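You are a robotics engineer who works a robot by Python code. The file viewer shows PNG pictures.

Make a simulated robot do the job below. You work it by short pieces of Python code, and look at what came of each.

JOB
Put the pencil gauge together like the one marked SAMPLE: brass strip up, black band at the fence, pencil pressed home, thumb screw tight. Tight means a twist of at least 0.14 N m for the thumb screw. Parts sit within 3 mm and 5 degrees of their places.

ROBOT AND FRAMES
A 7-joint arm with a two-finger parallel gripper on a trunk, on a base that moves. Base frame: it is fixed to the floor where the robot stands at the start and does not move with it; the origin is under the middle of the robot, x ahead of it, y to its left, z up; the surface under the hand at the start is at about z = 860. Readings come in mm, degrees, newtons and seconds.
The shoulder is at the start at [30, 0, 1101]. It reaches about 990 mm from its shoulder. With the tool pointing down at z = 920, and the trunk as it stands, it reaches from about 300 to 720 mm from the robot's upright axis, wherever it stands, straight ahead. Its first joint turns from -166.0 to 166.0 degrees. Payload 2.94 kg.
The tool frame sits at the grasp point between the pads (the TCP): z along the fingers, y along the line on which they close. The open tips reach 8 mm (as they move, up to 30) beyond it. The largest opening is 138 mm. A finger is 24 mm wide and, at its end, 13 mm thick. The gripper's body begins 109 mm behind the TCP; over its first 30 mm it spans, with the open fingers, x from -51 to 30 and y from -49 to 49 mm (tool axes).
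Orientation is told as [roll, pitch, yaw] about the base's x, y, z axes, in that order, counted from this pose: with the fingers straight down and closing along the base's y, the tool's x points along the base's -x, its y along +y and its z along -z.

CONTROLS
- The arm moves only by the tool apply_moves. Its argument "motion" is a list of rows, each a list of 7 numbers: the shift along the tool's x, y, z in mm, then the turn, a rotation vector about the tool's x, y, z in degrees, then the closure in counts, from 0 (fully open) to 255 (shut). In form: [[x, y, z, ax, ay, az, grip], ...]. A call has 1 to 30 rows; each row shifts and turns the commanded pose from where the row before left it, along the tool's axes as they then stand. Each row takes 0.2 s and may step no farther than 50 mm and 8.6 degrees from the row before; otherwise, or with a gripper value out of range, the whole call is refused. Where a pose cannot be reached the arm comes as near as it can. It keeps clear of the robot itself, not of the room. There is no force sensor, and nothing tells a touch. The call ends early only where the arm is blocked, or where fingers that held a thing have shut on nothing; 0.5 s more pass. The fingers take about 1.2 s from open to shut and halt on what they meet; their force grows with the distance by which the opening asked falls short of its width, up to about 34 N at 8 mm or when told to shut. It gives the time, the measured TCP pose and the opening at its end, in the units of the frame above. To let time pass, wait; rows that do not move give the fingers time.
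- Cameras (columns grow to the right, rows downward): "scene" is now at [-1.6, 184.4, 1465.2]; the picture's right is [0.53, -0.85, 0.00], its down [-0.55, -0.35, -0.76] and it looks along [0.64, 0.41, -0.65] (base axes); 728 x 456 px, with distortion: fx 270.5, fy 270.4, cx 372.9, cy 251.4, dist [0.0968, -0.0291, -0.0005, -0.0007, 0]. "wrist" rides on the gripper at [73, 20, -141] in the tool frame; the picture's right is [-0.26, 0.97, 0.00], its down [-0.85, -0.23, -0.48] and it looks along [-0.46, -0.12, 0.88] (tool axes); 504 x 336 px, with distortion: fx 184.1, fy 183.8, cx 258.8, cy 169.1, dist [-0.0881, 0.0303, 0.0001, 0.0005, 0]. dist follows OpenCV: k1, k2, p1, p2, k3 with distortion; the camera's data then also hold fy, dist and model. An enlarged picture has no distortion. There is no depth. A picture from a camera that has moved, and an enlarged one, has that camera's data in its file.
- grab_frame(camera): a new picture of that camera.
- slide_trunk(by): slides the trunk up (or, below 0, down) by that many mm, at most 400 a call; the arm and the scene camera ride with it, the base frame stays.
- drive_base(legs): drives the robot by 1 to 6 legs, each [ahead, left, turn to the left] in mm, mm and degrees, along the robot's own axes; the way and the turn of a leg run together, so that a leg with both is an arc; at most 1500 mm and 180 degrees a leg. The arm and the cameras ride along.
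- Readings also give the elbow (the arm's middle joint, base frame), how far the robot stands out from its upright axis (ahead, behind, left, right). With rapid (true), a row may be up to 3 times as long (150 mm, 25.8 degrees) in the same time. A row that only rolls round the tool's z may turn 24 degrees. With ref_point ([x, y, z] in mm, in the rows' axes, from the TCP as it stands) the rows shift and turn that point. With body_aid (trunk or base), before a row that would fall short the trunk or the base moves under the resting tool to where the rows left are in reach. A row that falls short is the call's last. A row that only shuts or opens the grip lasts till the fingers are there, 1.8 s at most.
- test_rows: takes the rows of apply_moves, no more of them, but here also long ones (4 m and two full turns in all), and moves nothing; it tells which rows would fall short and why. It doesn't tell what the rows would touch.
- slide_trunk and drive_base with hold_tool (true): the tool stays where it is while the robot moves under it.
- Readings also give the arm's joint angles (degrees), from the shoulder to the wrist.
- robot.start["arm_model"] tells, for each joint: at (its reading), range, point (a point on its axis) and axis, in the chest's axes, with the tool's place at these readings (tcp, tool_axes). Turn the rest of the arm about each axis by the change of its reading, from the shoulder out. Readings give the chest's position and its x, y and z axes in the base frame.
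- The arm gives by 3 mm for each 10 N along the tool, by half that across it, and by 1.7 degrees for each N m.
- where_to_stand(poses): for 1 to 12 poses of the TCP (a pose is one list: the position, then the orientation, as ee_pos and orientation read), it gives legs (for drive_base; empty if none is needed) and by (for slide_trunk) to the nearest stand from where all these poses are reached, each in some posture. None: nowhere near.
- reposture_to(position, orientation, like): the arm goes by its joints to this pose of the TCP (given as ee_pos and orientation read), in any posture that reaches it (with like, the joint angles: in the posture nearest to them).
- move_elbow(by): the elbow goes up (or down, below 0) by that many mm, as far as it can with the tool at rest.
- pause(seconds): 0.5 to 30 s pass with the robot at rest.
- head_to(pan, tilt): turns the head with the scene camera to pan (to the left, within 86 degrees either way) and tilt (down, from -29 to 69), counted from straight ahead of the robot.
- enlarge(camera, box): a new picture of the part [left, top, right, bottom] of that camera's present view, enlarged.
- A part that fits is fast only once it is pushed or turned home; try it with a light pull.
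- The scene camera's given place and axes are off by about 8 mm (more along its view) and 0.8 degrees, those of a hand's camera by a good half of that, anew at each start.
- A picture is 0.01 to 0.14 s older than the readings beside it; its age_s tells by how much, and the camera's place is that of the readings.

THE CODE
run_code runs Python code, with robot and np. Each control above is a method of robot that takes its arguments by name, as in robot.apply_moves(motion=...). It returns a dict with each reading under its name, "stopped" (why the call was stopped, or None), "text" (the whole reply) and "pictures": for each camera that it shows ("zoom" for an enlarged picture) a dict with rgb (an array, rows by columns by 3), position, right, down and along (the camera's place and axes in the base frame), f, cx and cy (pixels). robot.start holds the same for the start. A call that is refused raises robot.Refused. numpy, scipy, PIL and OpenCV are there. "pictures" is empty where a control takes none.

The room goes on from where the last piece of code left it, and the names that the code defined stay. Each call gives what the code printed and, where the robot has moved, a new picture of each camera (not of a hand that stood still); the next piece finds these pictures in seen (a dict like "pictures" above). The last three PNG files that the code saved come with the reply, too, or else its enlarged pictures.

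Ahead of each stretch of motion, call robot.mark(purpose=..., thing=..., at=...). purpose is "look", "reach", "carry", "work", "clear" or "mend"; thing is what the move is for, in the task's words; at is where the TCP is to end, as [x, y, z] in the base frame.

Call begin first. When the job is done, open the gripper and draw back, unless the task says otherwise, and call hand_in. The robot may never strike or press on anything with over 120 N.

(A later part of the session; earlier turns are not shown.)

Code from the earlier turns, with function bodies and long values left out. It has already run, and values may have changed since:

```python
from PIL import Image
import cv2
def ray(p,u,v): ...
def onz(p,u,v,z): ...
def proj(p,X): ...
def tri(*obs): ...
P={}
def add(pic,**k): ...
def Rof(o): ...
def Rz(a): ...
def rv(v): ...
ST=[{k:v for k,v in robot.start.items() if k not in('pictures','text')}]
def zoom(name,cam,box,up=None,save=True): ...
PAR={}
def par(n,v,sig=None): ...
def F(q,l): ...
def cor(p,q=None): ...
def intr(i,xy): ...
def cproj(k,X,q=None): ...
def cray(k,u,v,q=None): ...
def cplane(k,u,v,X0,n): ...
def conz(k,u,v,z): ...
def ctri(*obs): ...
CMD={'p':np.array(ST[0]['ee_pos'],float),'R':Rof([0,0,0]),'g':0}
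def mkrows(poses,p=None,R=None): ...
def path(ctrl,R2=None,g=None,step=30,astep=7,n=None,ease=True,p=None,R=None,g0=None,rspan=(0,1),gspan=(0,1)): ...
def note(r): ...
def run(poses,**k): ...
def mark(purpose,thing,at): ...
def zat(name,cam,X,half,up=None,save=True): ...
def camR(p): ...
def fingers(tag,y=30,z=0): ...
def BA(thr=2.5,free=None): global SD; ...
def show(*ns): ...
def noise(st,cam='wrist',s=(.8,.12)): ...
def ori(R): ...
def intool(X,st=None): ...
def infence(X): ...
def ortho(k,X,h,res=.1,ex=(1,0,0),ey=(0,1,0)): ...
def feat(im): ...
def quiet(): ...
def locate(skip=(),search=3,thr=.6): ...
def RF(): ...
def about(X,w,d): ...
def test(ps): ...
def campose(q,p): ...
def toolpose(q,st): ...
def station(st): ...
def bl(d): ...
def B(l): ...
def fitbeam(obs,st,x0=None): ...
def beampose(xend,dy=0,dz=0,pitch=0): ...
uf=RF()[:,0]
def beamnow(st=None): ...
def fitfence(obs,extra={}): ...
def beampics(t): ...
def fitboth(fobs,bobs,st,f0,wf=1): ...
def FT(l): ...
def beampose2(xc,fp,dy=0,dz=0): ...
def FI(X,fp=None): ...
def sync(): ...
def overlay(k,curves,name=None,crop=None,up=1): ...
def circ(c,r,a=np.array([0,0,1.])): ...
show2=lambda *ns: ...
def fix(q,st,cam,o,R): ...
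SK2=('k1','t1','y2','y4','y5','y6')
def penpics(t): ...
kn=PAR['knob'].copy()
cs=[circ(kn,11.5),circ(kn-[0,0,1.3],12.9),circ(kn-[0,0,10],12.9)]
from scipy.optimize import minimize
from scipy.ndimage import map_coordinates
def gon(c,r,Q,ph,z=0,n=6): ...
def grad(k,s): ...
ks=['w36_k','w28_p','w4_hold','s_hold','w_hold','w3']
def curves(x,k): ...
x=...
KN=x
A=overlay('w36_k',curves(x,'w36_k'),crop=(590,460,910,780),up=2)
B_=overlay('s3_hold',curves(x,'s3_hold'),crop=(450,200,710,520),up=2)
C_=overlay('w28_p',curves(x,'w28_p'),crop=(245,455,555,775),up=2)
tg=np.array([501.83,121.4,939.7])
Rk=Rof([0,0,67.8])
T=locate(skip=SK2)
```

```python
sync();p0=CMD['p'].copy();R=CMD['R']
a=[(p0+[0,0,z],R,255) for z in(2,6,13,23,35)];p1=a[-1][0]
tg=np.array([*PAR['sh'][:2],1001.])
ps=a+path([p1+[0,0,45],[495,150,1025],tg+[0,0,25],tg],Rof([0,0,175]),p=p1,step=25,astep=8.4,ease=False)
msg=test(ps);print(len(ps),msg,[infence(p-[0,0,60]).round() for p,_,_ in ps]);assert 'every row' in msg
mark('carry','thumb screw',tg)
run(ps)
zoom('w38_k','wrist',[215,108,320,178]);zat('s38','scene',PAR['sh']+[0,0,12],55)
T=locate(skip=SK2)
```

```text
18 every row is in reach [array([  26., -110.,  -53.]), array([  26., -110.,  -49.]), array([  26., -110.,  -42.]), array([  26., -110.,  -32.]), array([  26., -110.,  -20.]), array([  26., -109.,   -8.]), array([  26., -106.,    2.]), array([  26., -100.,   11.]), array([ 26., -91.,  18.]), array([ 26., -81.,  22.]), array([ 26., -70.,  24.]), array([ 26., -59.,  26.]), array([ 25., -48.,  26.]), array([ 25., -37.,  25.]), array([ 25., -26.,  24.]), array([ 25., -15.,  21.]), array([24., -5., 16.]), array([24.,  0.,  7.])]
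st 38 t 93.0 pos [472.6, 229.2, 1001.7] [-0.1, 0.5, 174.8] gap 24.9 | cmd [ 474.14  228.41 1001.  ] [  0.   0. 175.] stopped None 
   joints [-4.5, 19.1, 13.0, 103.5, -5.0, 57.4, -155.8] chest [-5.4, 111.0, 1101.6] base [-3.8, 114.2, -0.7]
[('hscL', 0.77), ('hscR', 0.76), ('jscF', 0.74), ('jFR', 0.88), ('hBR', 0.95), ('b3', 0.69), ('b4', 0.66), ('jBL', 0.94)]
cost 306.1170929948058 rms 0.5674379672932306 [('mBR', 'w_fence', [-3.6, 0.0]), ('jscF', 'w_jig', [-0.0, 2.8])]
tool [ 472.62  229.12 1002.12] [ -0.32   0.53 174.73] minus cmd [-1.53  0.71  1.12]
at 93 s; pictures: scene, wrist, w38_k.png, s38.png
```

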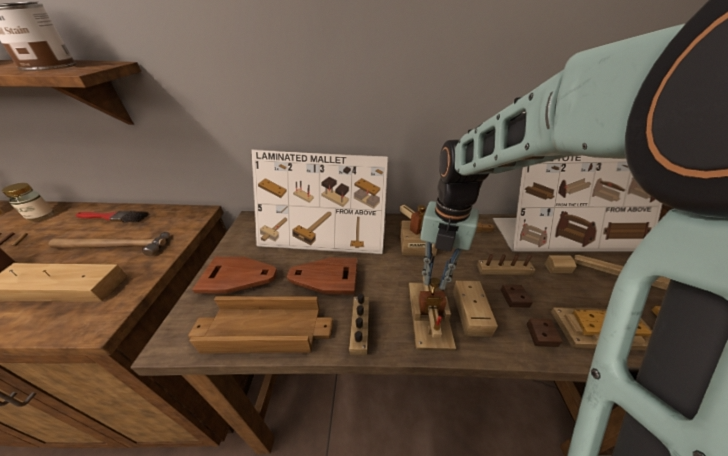

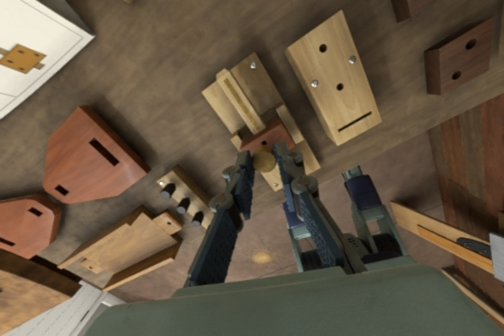

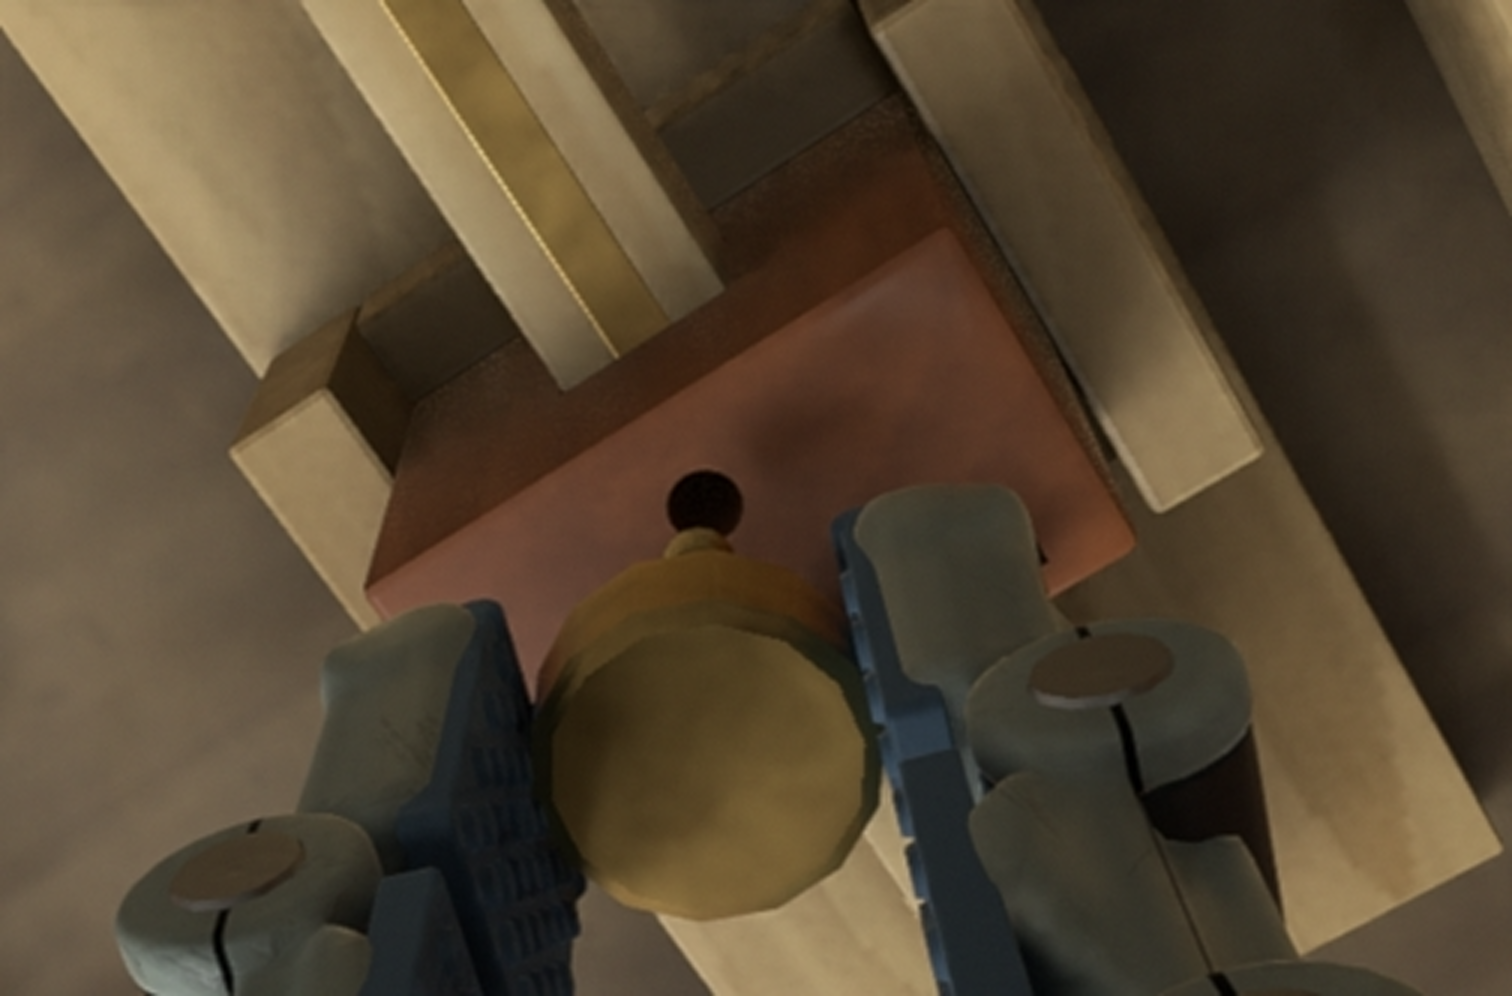

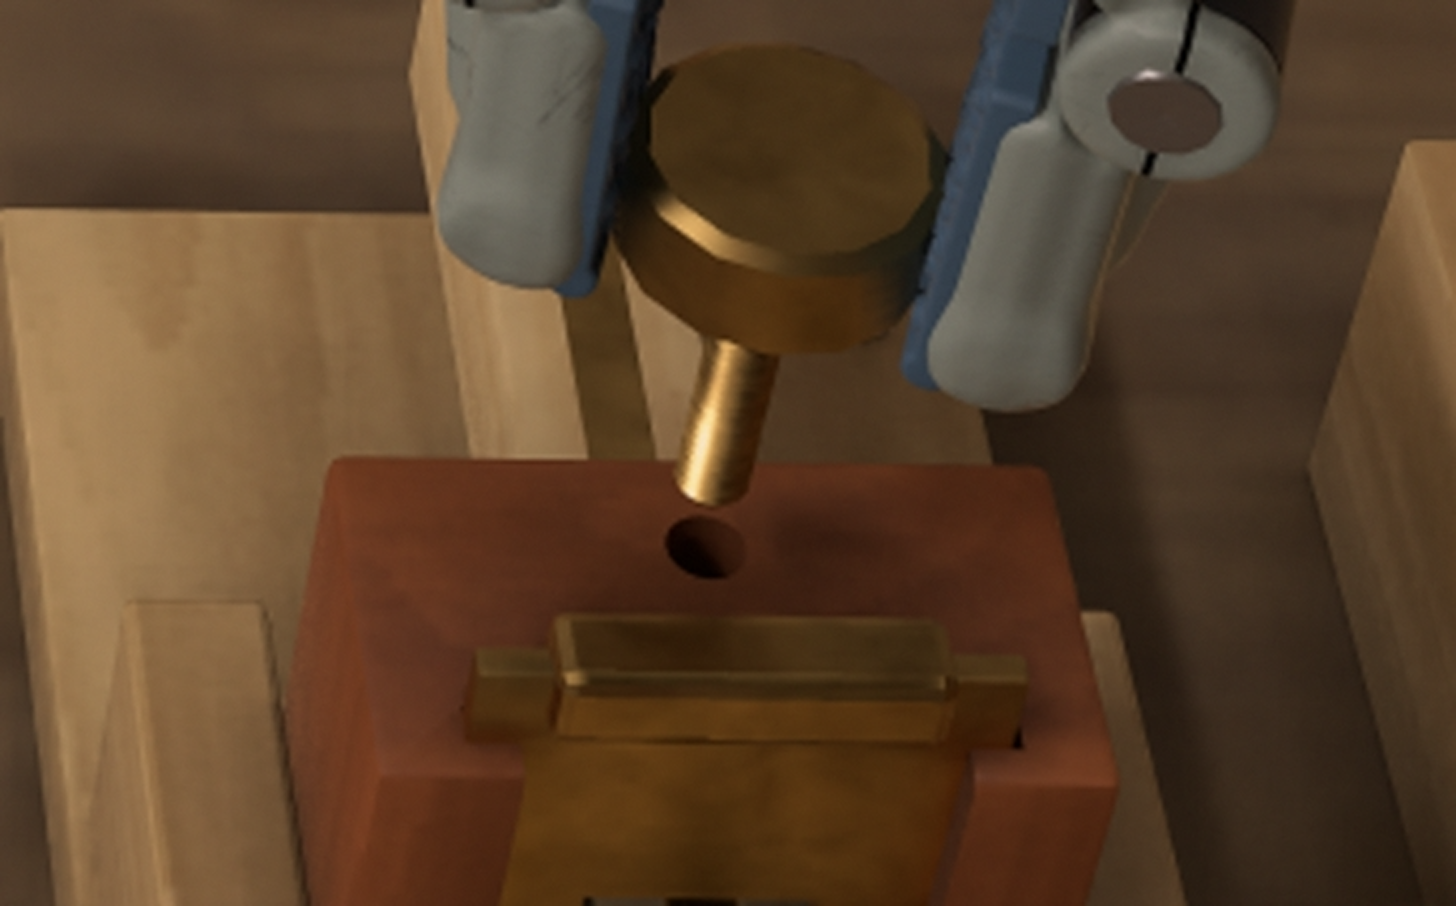

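```python
add('w38_k',sh2=(705,506),lBO=(228,454),lBI=(329,389),qFO=(1264,454),qFI=(1159,515))
add('s38',sh2=(706,547),jBL=(0,209),lBO=(126,602),lBI=(263,604),hBL=(1407,141))
noise(38,'scene',(.5,.03));par('sh2',PAR['sh'].copy(),[1,1,.2]);BA(3,free=['nwrist38','nscene38','sh2']);T=toolpose(PAR,38);sh=PAR['sh2'];print(T[0],ori(T[1]),sh)
tip,e=ctri(('s38',712,479),('w38_k',698,562));print(e,tip-sh,intool(tip))
kt,e=ctri(('s38',791,151),('w38_k',708,768));print(e,kt-sh,intool(kt))
print('tilt',np.degrees((kt-tip)/np.linalg.norm(kt-tip)))
print('hole dia',np.linalg.norm(conz('w38_k',667,506,sh[2])-conz('w38_k',743,506,sh[2])))
print('tab top',infence(cplane('s38',750,671,F(PAR,[2.7,0,0]),uf)),infence(cplane('s38',750,618,F(PAR,[8.7,0,0]),uf)))
cs=[circ(tip,2.75),circ(sh,3.2),gon(kt,10.97,np.eye(3),-100.9+106.7)]
A=overlay('w38_k',cs,crop=(520,440,900,940),up=2);B_=overlay('s38',cs,crop=(590,90,970,590),up=2)
Image.fromarray(np.hstack([A,B_])).save('pen.png')
```

```text
cost 312.36596123240207 rms 0.5721389564513862 [('mBR', 'w_fence', [-3.6, 0.0])]
[ 472.74  229.16 1002.07] [ -0.31   0.51 174.72] [473.97 228.5  934.1 ]
[0.03, 0.03] [-1.13  0.97  9.71] [-0.44  0.   58.27]
[0.01, 0.01] [-1.26  0.69 49.18] [-0.19  0.08 18.79]
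tilt [-0.19 -0.41 57.29]
hole dia 6.5362571589422185
tab top [ 2.7   1.87 10.43] [8.7  0.83 9.66]
at 93 s; pictures: pen.png
```

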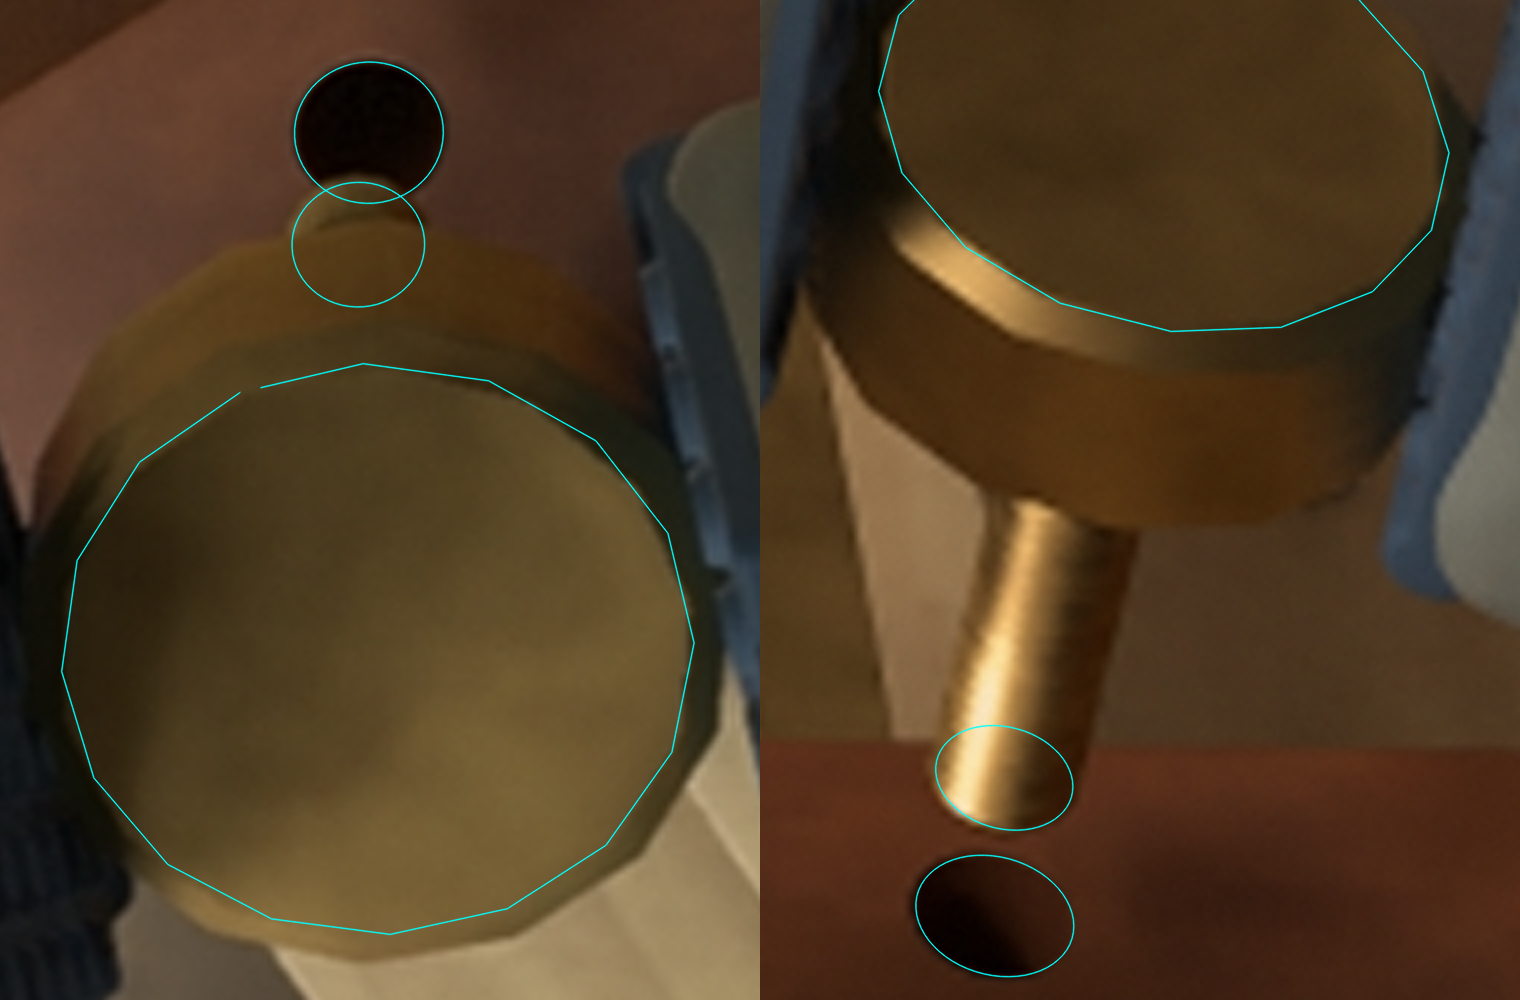

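```python
sync();TIP=np.array([-.44,0,58.27])
Rs_=rv([-.3,.2,0])@CMD['R']
tg=sh+[0,0,2.6]-Rs_@TIP;print(ori(Rs_),tg-CMD['p'])
mark('carry','thumb screw',tg)
run(path([[*tg[:2],tg[2]+4],tg],Rs_,step=2.5))
zoom('w39_k','wrist',[215,108,320,178],save=False);zat('s39','scene',PAR['sh']+[0,0,12],55,save=False)
T=locate(skip=SK2);print('tip',T[0]+T[1]@TIP-sh)
def crop2(t):
    A=P[f'w{t}_k']['rgb'][440:740,550:850];B_=P[f's{t}']['rgb'][350:650,570:870]
    Image.fromarray(cv2.resize(np.hstack([A,B_]),None,fx=2.5,fy=2.5,interpolation=cv2.INTER_CUBIC)).save('pen.png')
crop2(39)
```

```text
[  0.01   0.34 174.72] [ 1.33 -0.66 -7.1 ]
st 39 t 94.1 pos [475.0, 228.5, 995.3] [-0.1, 0.3, 174.9] gap 24.9 | cmd [474.07 228.5  994.97] [  0.01   0.34 174.72] stopped None 
   joints [-4.5, 20.0, 12.9, 103.6, -5.2, 56.7, -155.8] chest [-5.2, 111.0, 1101.6] base [-3.8, 114.2, -0.7]
[('hscL', 0.76), ('hscR', 0.76), ('jscF', 0.72), ('jFR', 0.88), ('hBR', 0.95), ('b3', 0.69), ('b4', 0.65), ('jBL', 0.94)]
cost 321.6597401393625 rms 0.5797321054848112 [('mBR', 'w_fence', [-3.6, 0.0]), ('jscF', 'w_jig', [-0.0, 2.8])]
tool [474.53 228.4  994.81] [ -0.22   0.29 174.74] minus cmd [ 0.46 -0.1  -0.16]
tip [0.43 0.14 2.44]
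at 94 s; pictures: scene, wrist, pen.png
```

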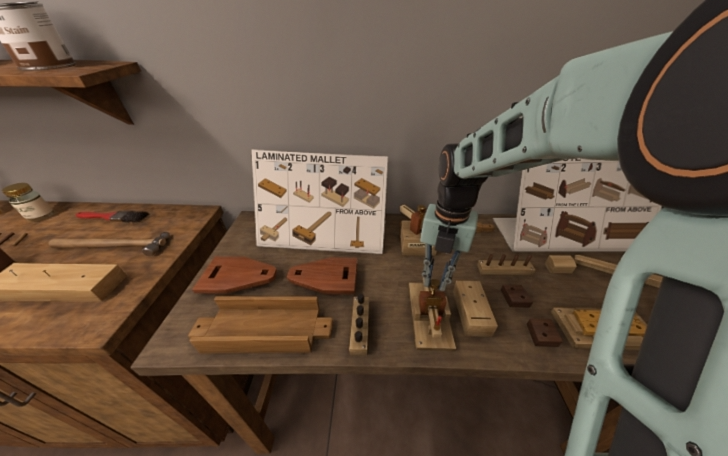

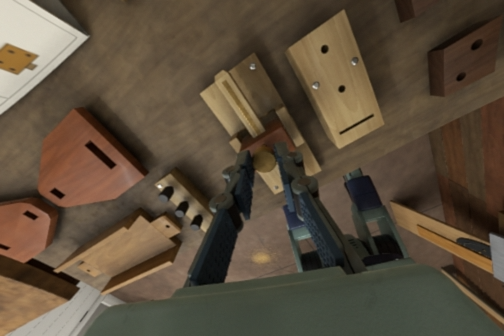

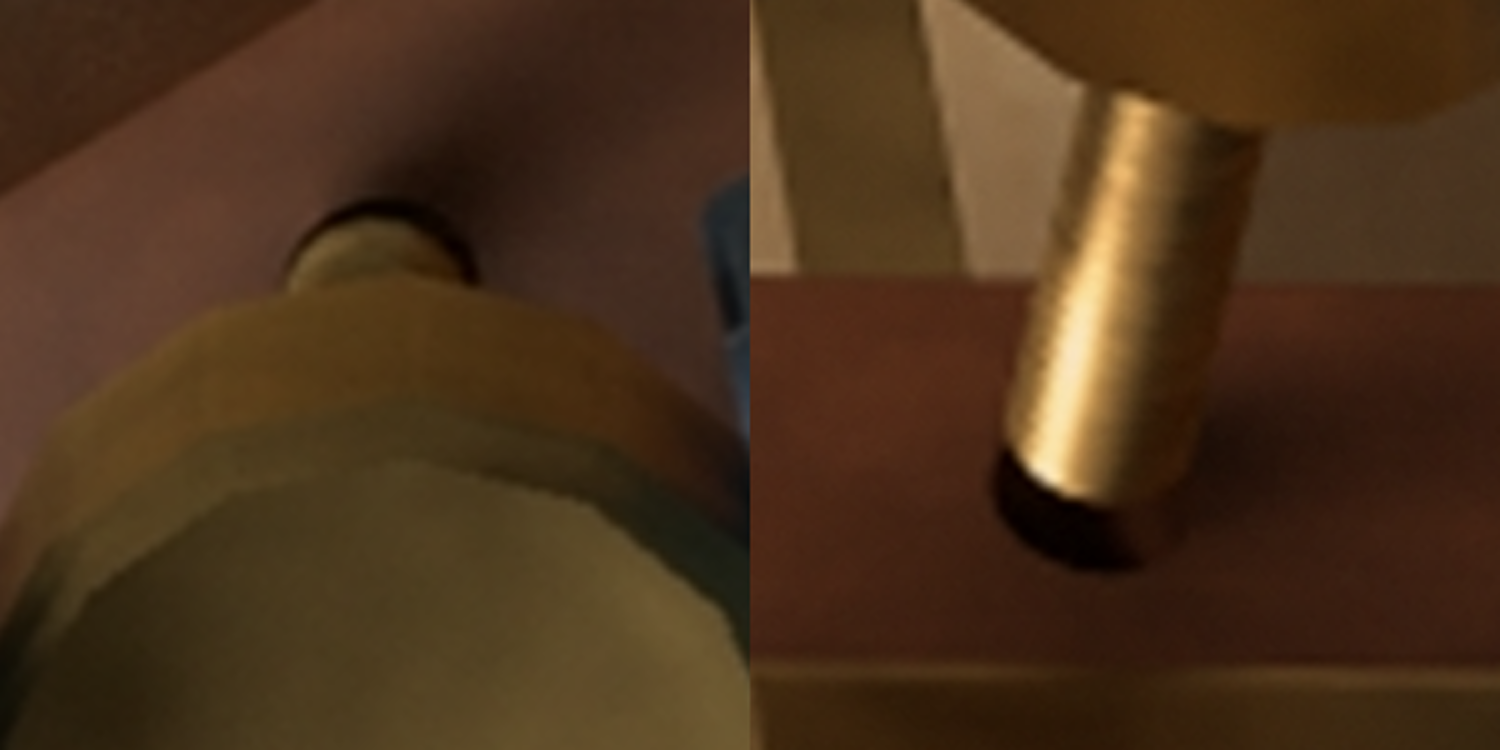

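```python
sync();p0=CMD['p'].copy();R=CMD['R']
ps=[(p0+d,R,255) for d in([-.35,-.14,-.5],[-.35,-.14,-1.7],[-.35,-.14,-3.2],[-.35,-.14,-4.8],[-.35,-.14,-6.4])]
mark('carry','thumb screw',ps[-1][0])
run(ps)
def scr(t):
    zoom(f'w{t}_k','wrist',[215,108,320,178],save=False);zat(f's{t}','scene',PAR['sh']+[0,0,12],55,save=False)
    T=locate(skip=SK2);print('tip',T[0]+T[1]@TIP-sh,'knob top',T[0]+T[1]@[-.2,.08,18.7]-sh);crop2(t);return T
T=scr(40)
```

```text
st 40 t 95.5 pos [473.9, 229.1, 988.4] [0.1, -0.2, 174.7] gap 24.9 | cmd [474.18 228.26 988.41] [ -0.22   0.29 174.74] stopped None 
   joints [-4.6, 20.8, 12.9, 103.6, -5.4, 56.4, -155.6] chest [-5.3, 111.0, 1101.6] base [-3.8, 114.2, -0.7]
[('hscL', 0.75), ('hscR', 0.77), ('jscF', 0.73), ('jFR', 0.88), ('b3', 0.68), ('b4', 0.66), ('jBL', 0.94)]
cost 330.7720358671395 rms 0.5880908776244889 [('mBR', 'w_fence', [-3.6, 0.0]), ('hscL', 'L40_hscL', [-0.1, -3.2]), ('jscF', 'w_jig', [-0.0, 2.8])]
tool [474.17 228.2  988.63] [ -0.08  -0.11 174.74] minus cmd [-0.   -0.06  0.22]
tip [-0.34 -0.17 -3.74] knob top [-0.04 -0.33 35.83]
at 96 s; pictures: scene, wrist, pen.png
```

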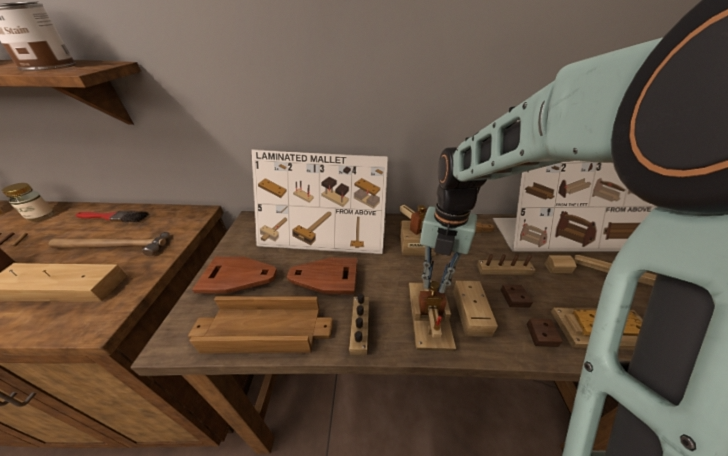

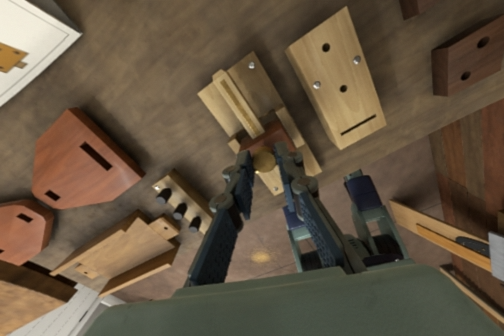

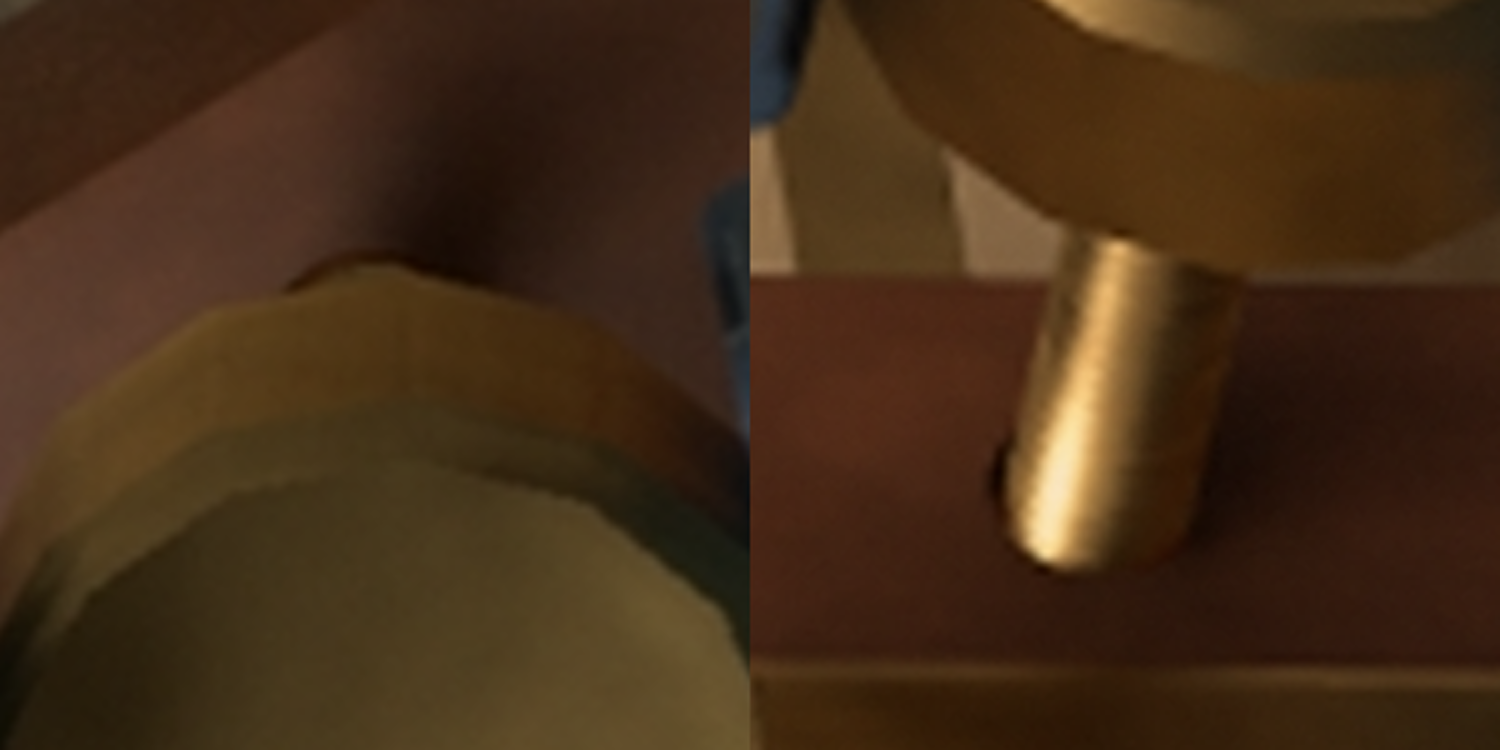

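```python
sync();tg=CMD['p']+[.15,.25,-10.5]
mark('carry','thumb screw',tg)
run(path([tg],step=2.5));T=scr(41)
```

```text
st 41 t 97.2 pos [473.1, 229.3, 976.4] [0.1, 0.0, 174.7] gap 24.9 | cmd [474.32 228.45 978.13] [ -0.08  -0.11 174.74] stopped None 
   joints [-4.6, 21.4, 12.8, 104.6, -5.7, 54.6, -155.4] chest [-5.2, 111.0, 1101.6] base [-3.8, 114.2, -0.7]
[('hscL', 0.75), ('hscR', 0.76), ('jscF', 0.7), ('jFR', 0.88), ('b3', 0.68), ('b4', 0.66), ('jBL', 0.94)]
cost 339.91925275402707 rms 0.5914298112502605 [('mBR', 'w_fence', [-3.6, 0.0]), ('hscL', 'L40_hscL', [-0.1, -3.2]), ('jscF', 'w_jig', [-0.0, 2.8])]
tool [473.8  228.16 977.79] [ -0.1    0.01 174.73] minus cmd [-0.52 -0.29 -0.34]
tip [ -0.59  -0.2  -14.58] knob top [-0.37 -0.37 25.  ]
at 97 s; pictures: scene, wrist, pen.png
```

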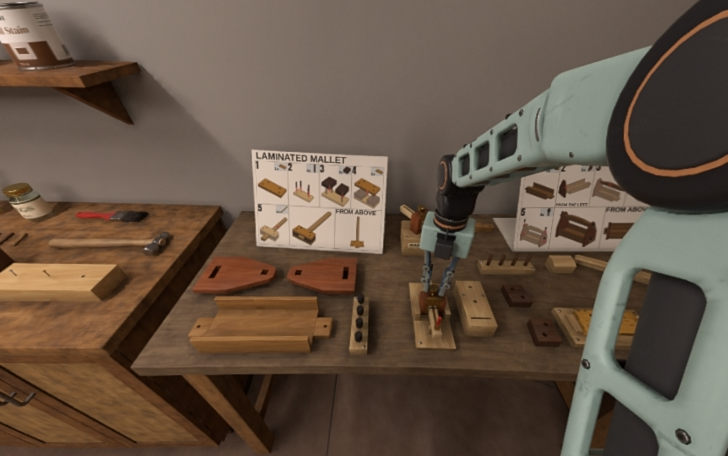

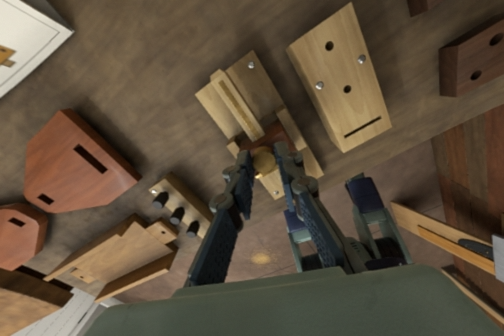

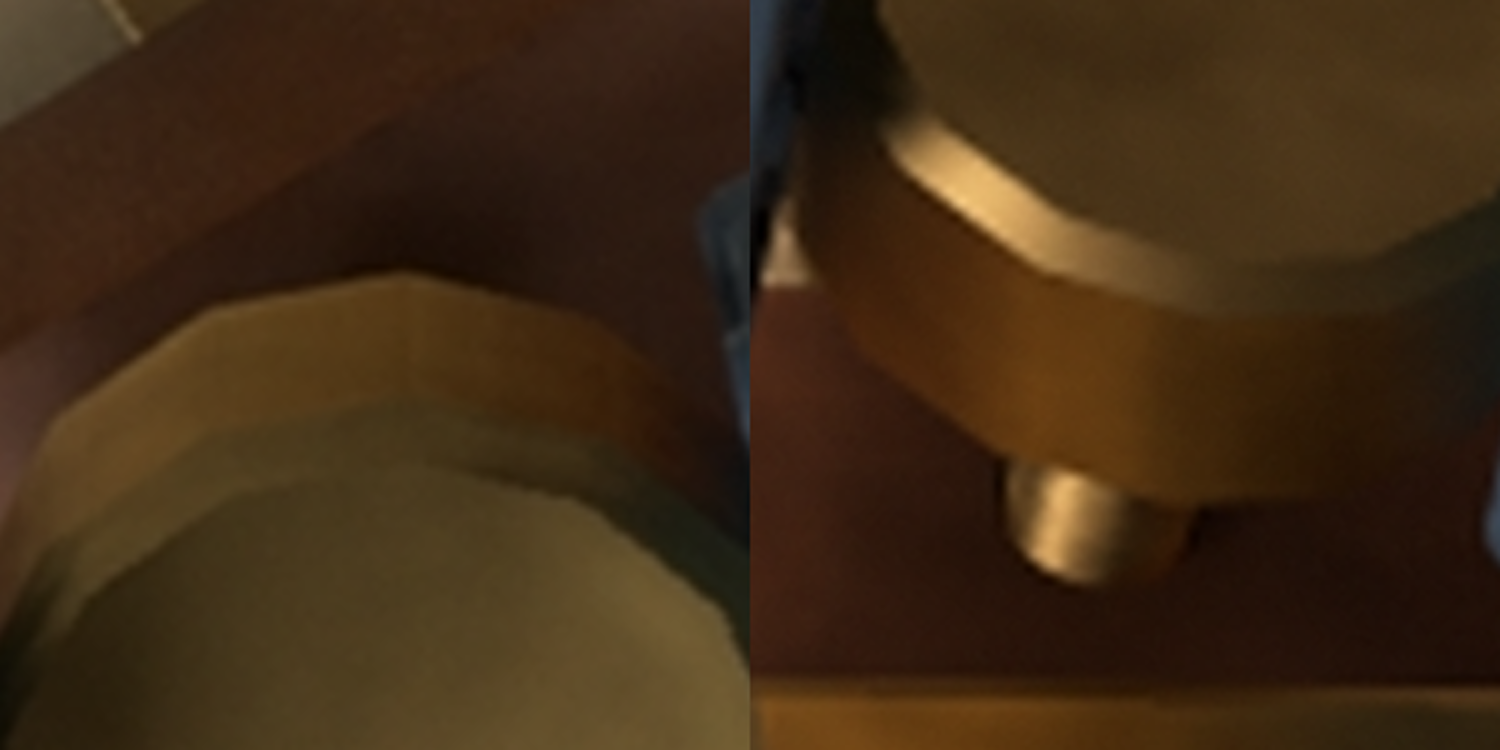

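```python
sync();tg=CMD['p']+[.25,.15,-4.5]
mark('carry','thumb screw',tg)
run(path([tg],step=1.5));T=scr(42)
```

```text
st 42 t 98.2 pos [473.2, 229.3, 976.2] [0.2, -0.1, 174.7] gap 24.9 | cmd [474.05 228.31 973.29] [ -0.1    0.01 174.73] stopped None 
   joints [-4.6, 21.7, 12.9, 104.3, -5.8, 54.8, -155.3] chest [-6.5, 111.6, 1101.2] base [-3.8, 114.2, -0.7]
[('hscL', 0.75), ('hscR', 0.76), ('jscF', 0.7), ('jFR', 0.87), ('b3', 0.68), ('b4', 0.66), ('jBL', 0.94)]
cost 350.07400436520965 rms 0.596579314595578 [('mBR', 'w_fence', [-3.6, 0.0]), ('hscL', 'L40_hscL', [-0.1, -3.2]), ('hscL', 'L42_hscL', [0.4, -2.7]), ('jscF', 'w_jig', [-0.0, 2.8])]
tool [474.06 228.23 977.66] [ -0.05  -0.1  174.73] minus cmd [ 0.   -0.07  4.36]
tip [ -0.45  -0.16 -14.71] knob top [-0.15 -0.31 24.86]
at 98 s; pictures: scene, wrist, pen.png
```

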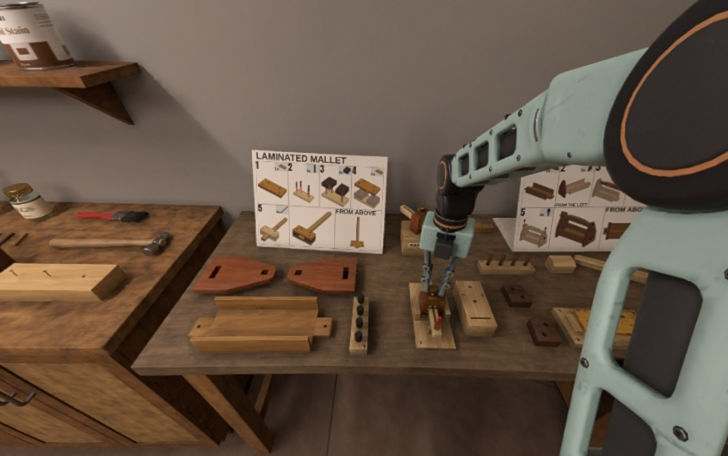

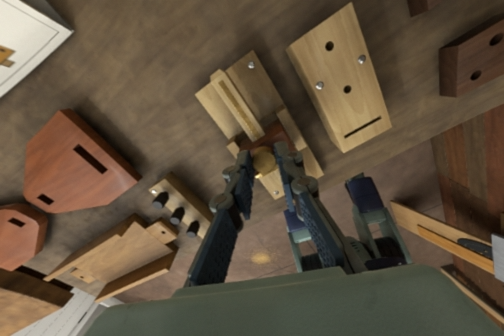

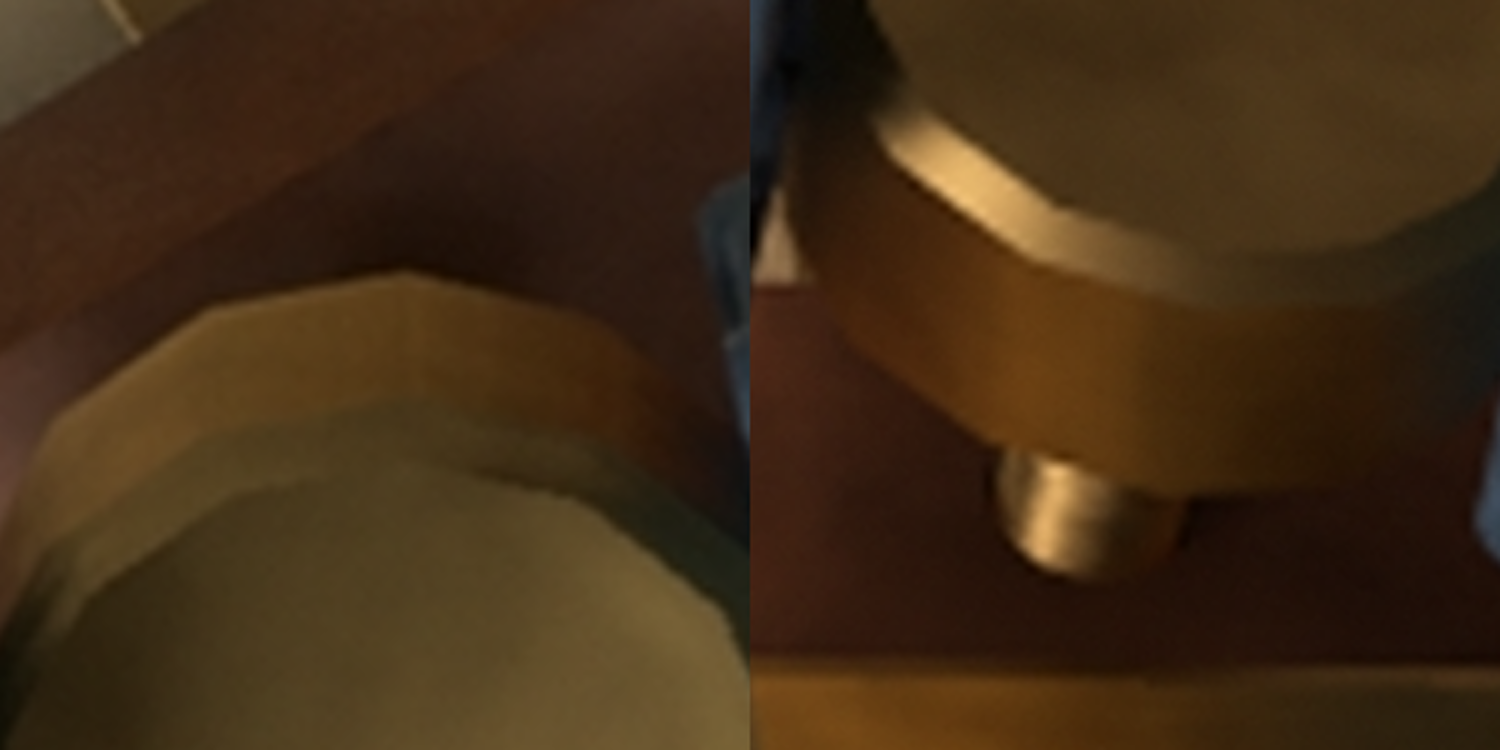

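```python
def roll(p,R,g,steps):
    out=[]
    for a in steps: R=R@rv([0,0,a]);out.append((p.copy(),R,g))
    return out
_mk=mkrows
def mkrows(poses,p=None,R=None): return [[0. if abs(v)<1e-6 else v for v in r[:6]]+[r[6]] for r in _mk(poses,p,R)]
p1=CMD['p']+[-.2,0,1.8];R1=Rof([0,0,174.73])@rv([0,0,5])
ps=[(p1,R1,255)]+roll(p1,R1,255,[12]+[20]*14+[12,6])
msg=test(ps);print(msg);assert 'every row' in msg
mark('work','thumb screw',p1)
run(ps);T=scr(43)
zat('s43_g','scene',F(PAR,[5,0,-5]),80)
Image.fromarray(P['w43_k']['rgb']).save('w43_k.png')
```

```text
every row is in reach
st 43 t 102.2 pos [475.3, 228.3, 976.0] [0.0, -0.2, -140.2] gap 24.9 | cmd [473.85 228.31 975.09] [   0.      0.   -140.27] stopped None 
   joints [-53.9, 29.4, -50.0, 104.3, 26.0, 58.8, 133.2] chest [-5.8, 111.4, 1100.8] base [-3.8, 114.2, -0.7]
[('hscL', 0.73), ('hscR', 0.77), ('jFR', 0.87), ('hBR', 0.95), ('b1', 0.74), ('b2', 0.71), ('b3', 0.77), ('b4', 0.75), ('d1', 0.72), ('jBL', 0.93)]
cost 358.6549777154398 rms 0.5990308942169402 [('mBR', 'w_fence', [-3.6, 0.0]), ('hscL', 'L40_hscL', [-0.1, -3.2]), ('hscL', 'L42_hscL', [0.4, -2.7]), ('jscF', 'w_jig', [-0.0, 2.8])]
tool [474.15 228.39 976.89] [  -0.07   -0.13 -140.16] minus cmd [0.3  0.08 1.8 ]
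tip [ -0.3   -0.43 -15.47] knob top [ 0.03 -0.31 24.1 ]
at 102 s; pictures: scene, wrist, pen.png, s43_g.png, w43_k.png
```

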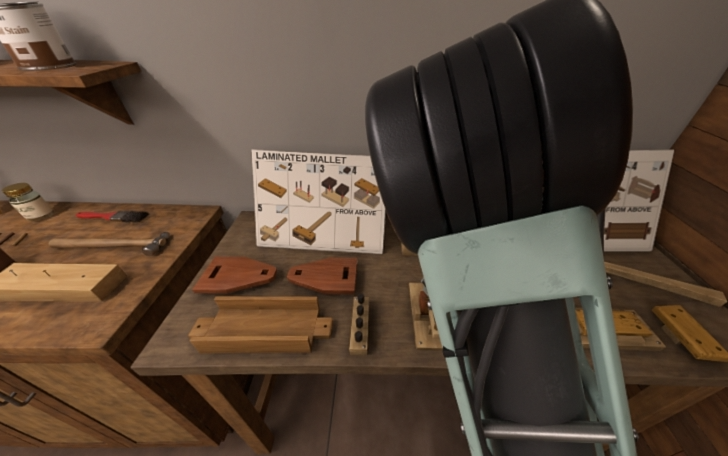

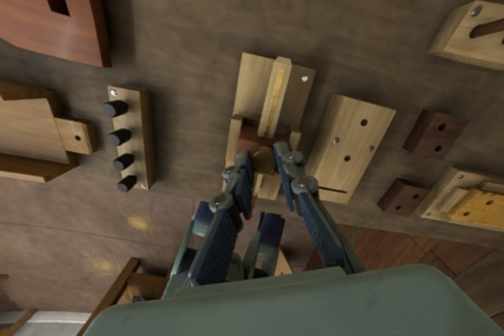

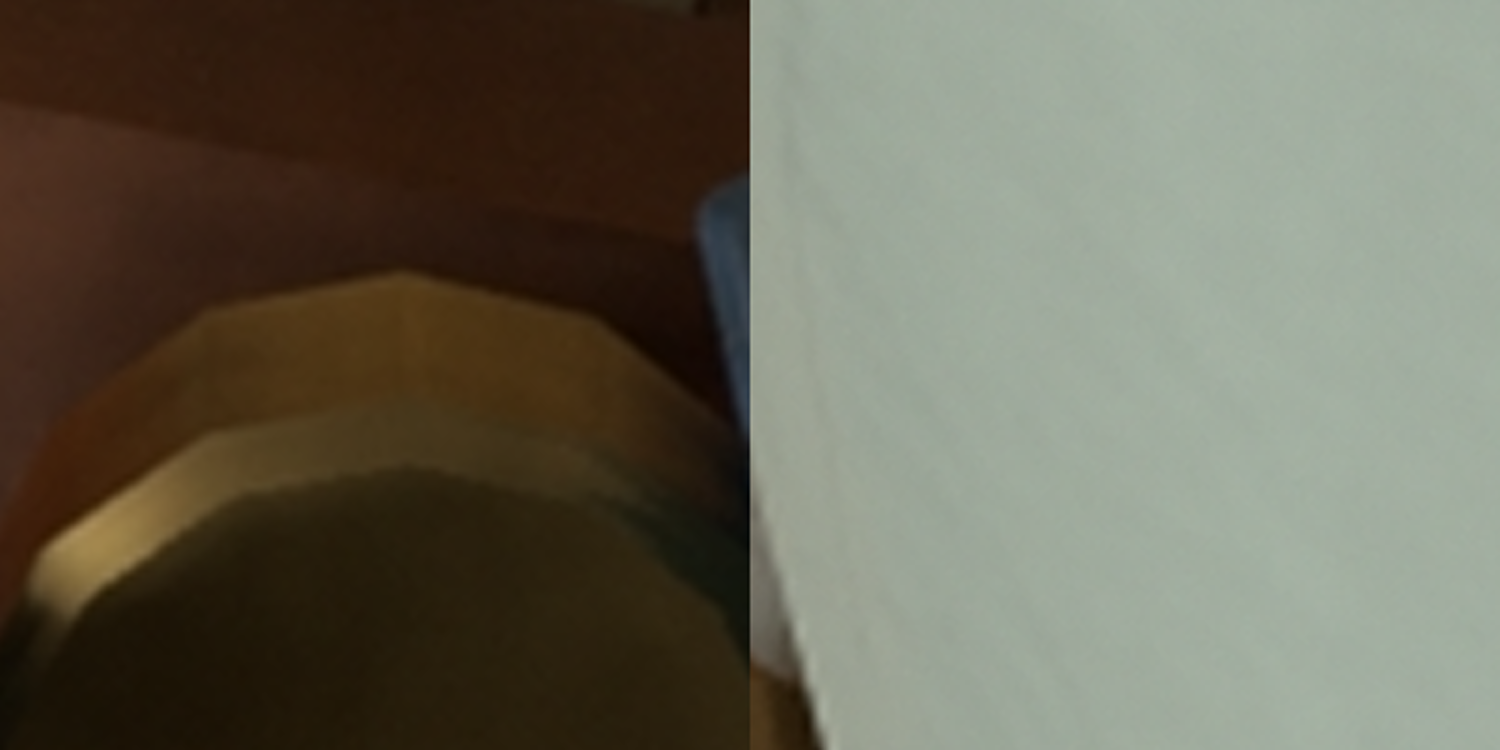

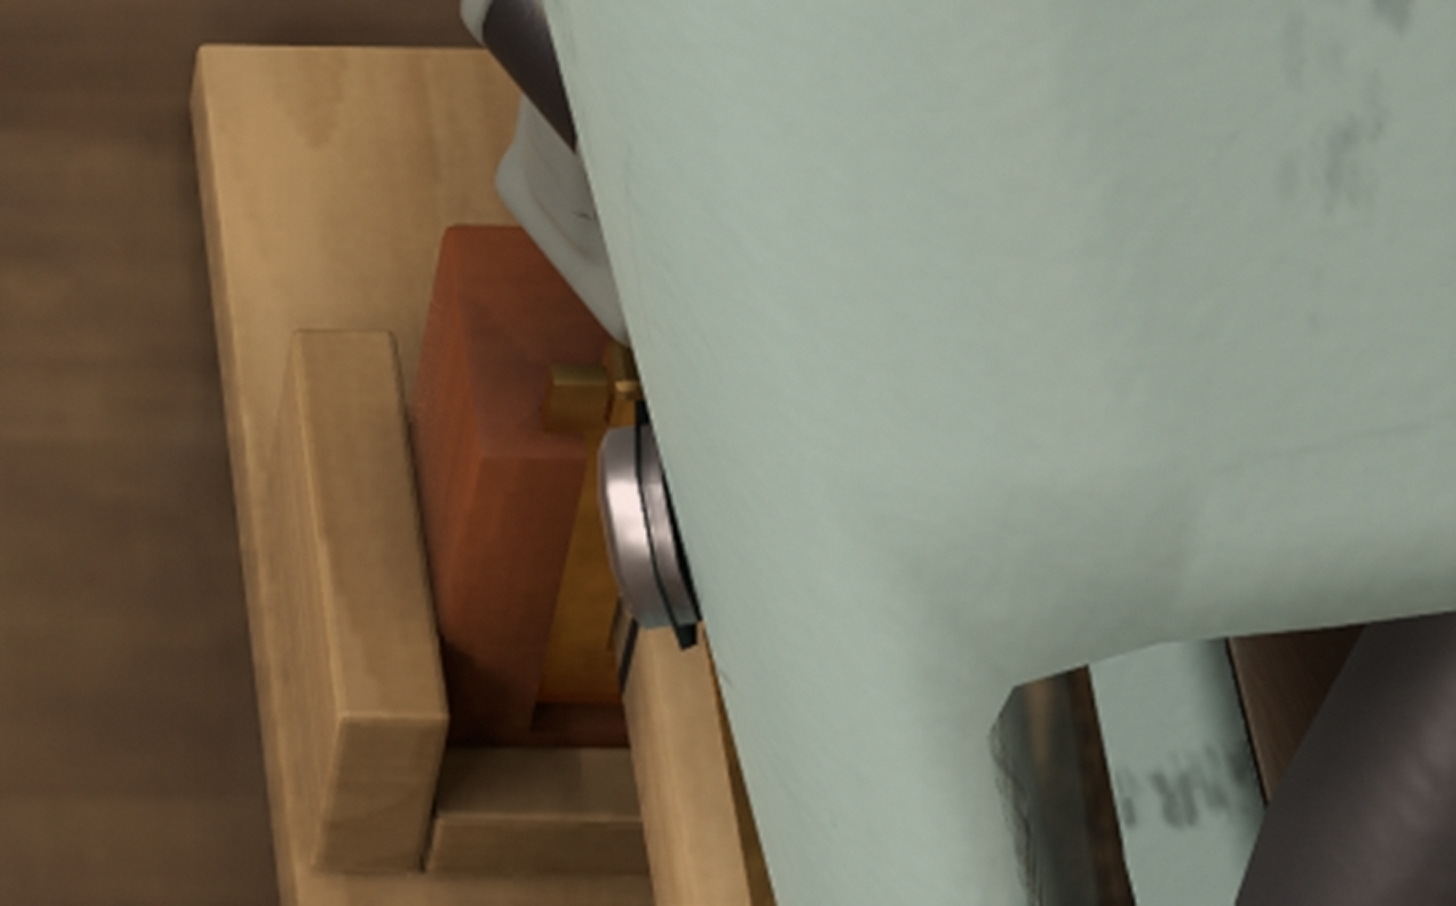

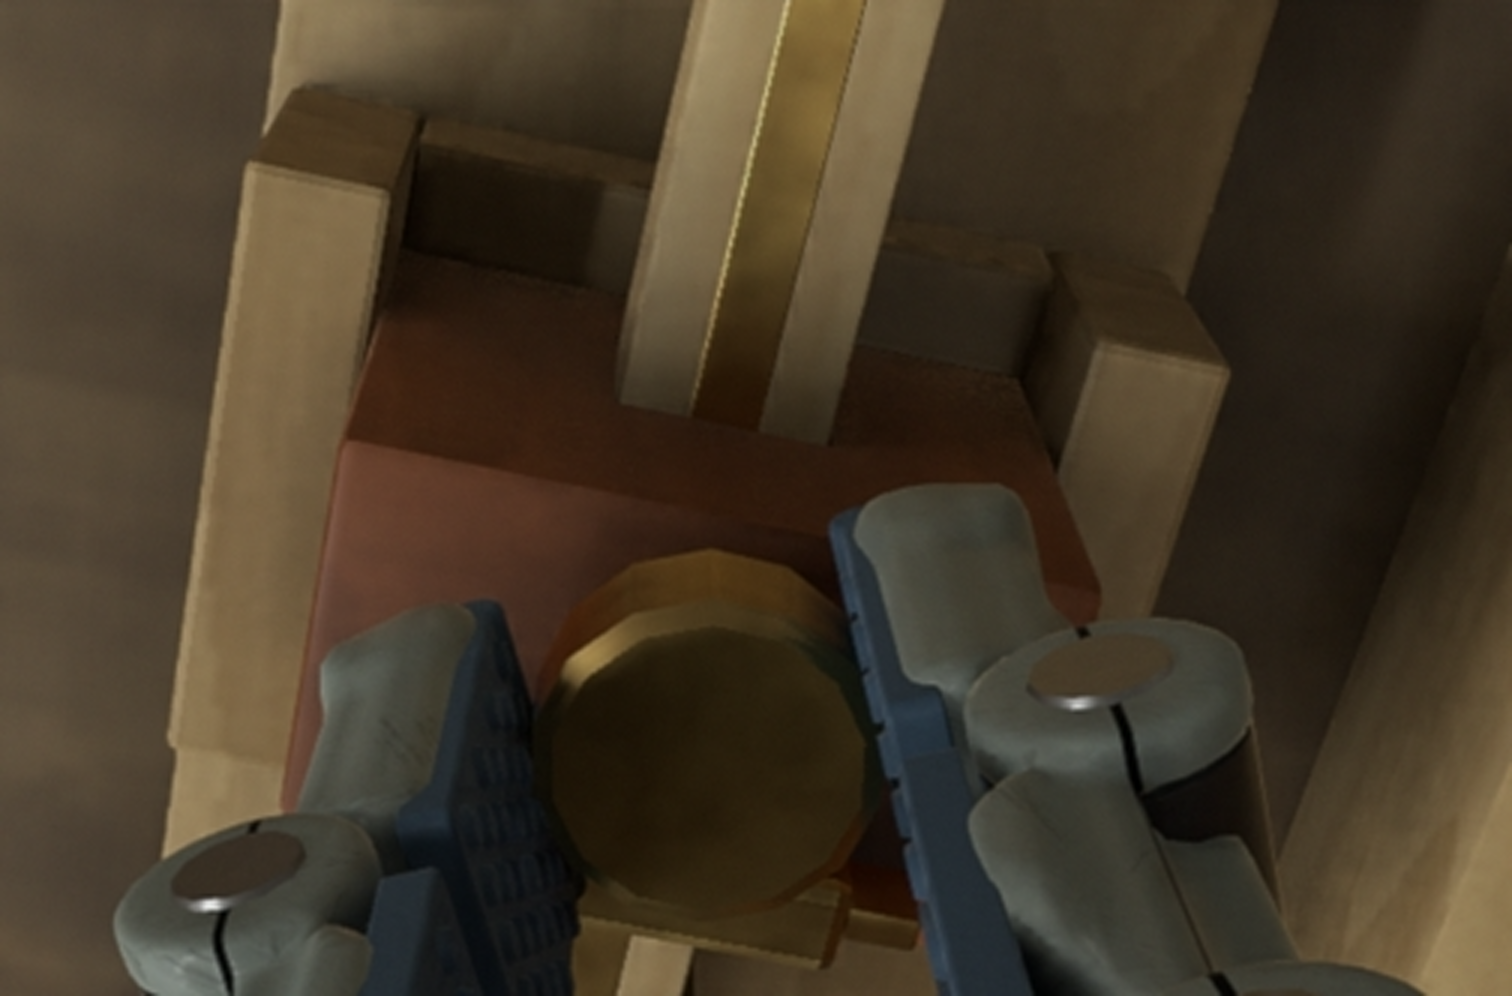

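```python
p1=CMD['p']+[0,0,1.7];R1=CMD['R']
a=roll(CMD['p'],R1,255,[10,15,10]);Re_=a[-1][1]@rv([0,0,3]);a+=[(p1,Re_,255),(p1,Re_,255),(p1,Re_,191)]
BACK=[-14]+[-23.85]*14+[-12.1];FWD=[15]+[22]*14+[18,9,3]
ps=a+roll(p1,Re_,191,BACK);print(sum(BACK),sum(FWD)+7)
msg=test(ps);print(len(ps),msg);assert 'every row' in msg
mark('work','thumb screw',p1)
run(ps)
def knobfit(k,st,z0):
    T=toolpose(PAR,st);Gs=grad(k,1.5);best=None
    def cv(x): return curves(np.r_[x[:3],0,0,10.97,12.46,1.35,10.22,x[3]],k)
    f=lambda x:-sum(map_coordinates(Gs,cproj(k,C)[:,::-1].T,order=1).mean() for C in cv(np.r_[x[:2],z0,x[2]]))
    for dx in(-.5,0,.5):
      for ph in(0,7.5,15):
        x=np.r_[sh[0]+dx,sh[1]-.2,ph];s=minimize(f,x,method='Nelder-Mead',options=dict(initial_simplex=np.vstack([x,x+np.diag([.3,.3,3])])))
        if best is None or s.fun<best.fun: best=s
    c=np.r_[best.x[:2],z0];print('knob',c-sh,'phase',best.x[2]%22.5,'in tool',intool(c,st));return c
def scr2(z0):
    t=len(ST)-1;zoom(f'w{t}_k','wrist',[215,108,320,178],save=False);zat(f's{t}','scene',F(PAR,[10,0,0]),60,save=False)
    T=locate(skip=SK2);print('TCP above fence',T[0]-sh);knobfit(f'w{t}_k',t,sh[2]+z0);return t
t0=scr2(24.0)
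Image.fromarray(P[f's{t0}']['rgb']).save('a.png');Image.fromarray(P[f'w{t0}_k']['rgb']).save('b.png')
```

```text
-360.0 360
22 every row is in reach
st 44 t 107.2 pos [475.0, 230.6, 977.1] [0.2, 0.1, -177.8] gap 34.3 | cmd [473.85 228.31 976.79] [   0.      0.   -178.27] stopped None 
   joints [-2.4, 21.8, 15.9, 104.6, -7.5, 54.6, -161.1] chest [-5.7, 111.6, 1100.7] base [-3.8, 114.2, -0.7]
[('hscL', 0.76), ('hscR', 0.77), ('jscF', 0.72), ('hBR', 0.95), ('b3', 0.69), ('b4', 0.67), ('jBL', 0.93)]
cost 369.9926168128476 rms 0.6040674594063488 [('mBR', 'w_fence', [-3.6, 0.0]), ('hscL', 'L40_hscL', [-0.1, -3.2]), ('hscL', 'L42_hscL', [0.4, -2.7]), ('jscF', 'w_jig', [-0.0, 2.8])]
tool [474.54 229.   977.07] [   0.2     0.18 -177.93] minus cmd [0.69 0.69 0.27]
TCP above fence [ 0.57  0.5  42.97]
knob [-0.18 -0.35 24.  ] phase 13.029189280712211 in tool [-0.84  0.76 18.97]
at 107 s; pictures: scene, wrist, a.png, b.png
```

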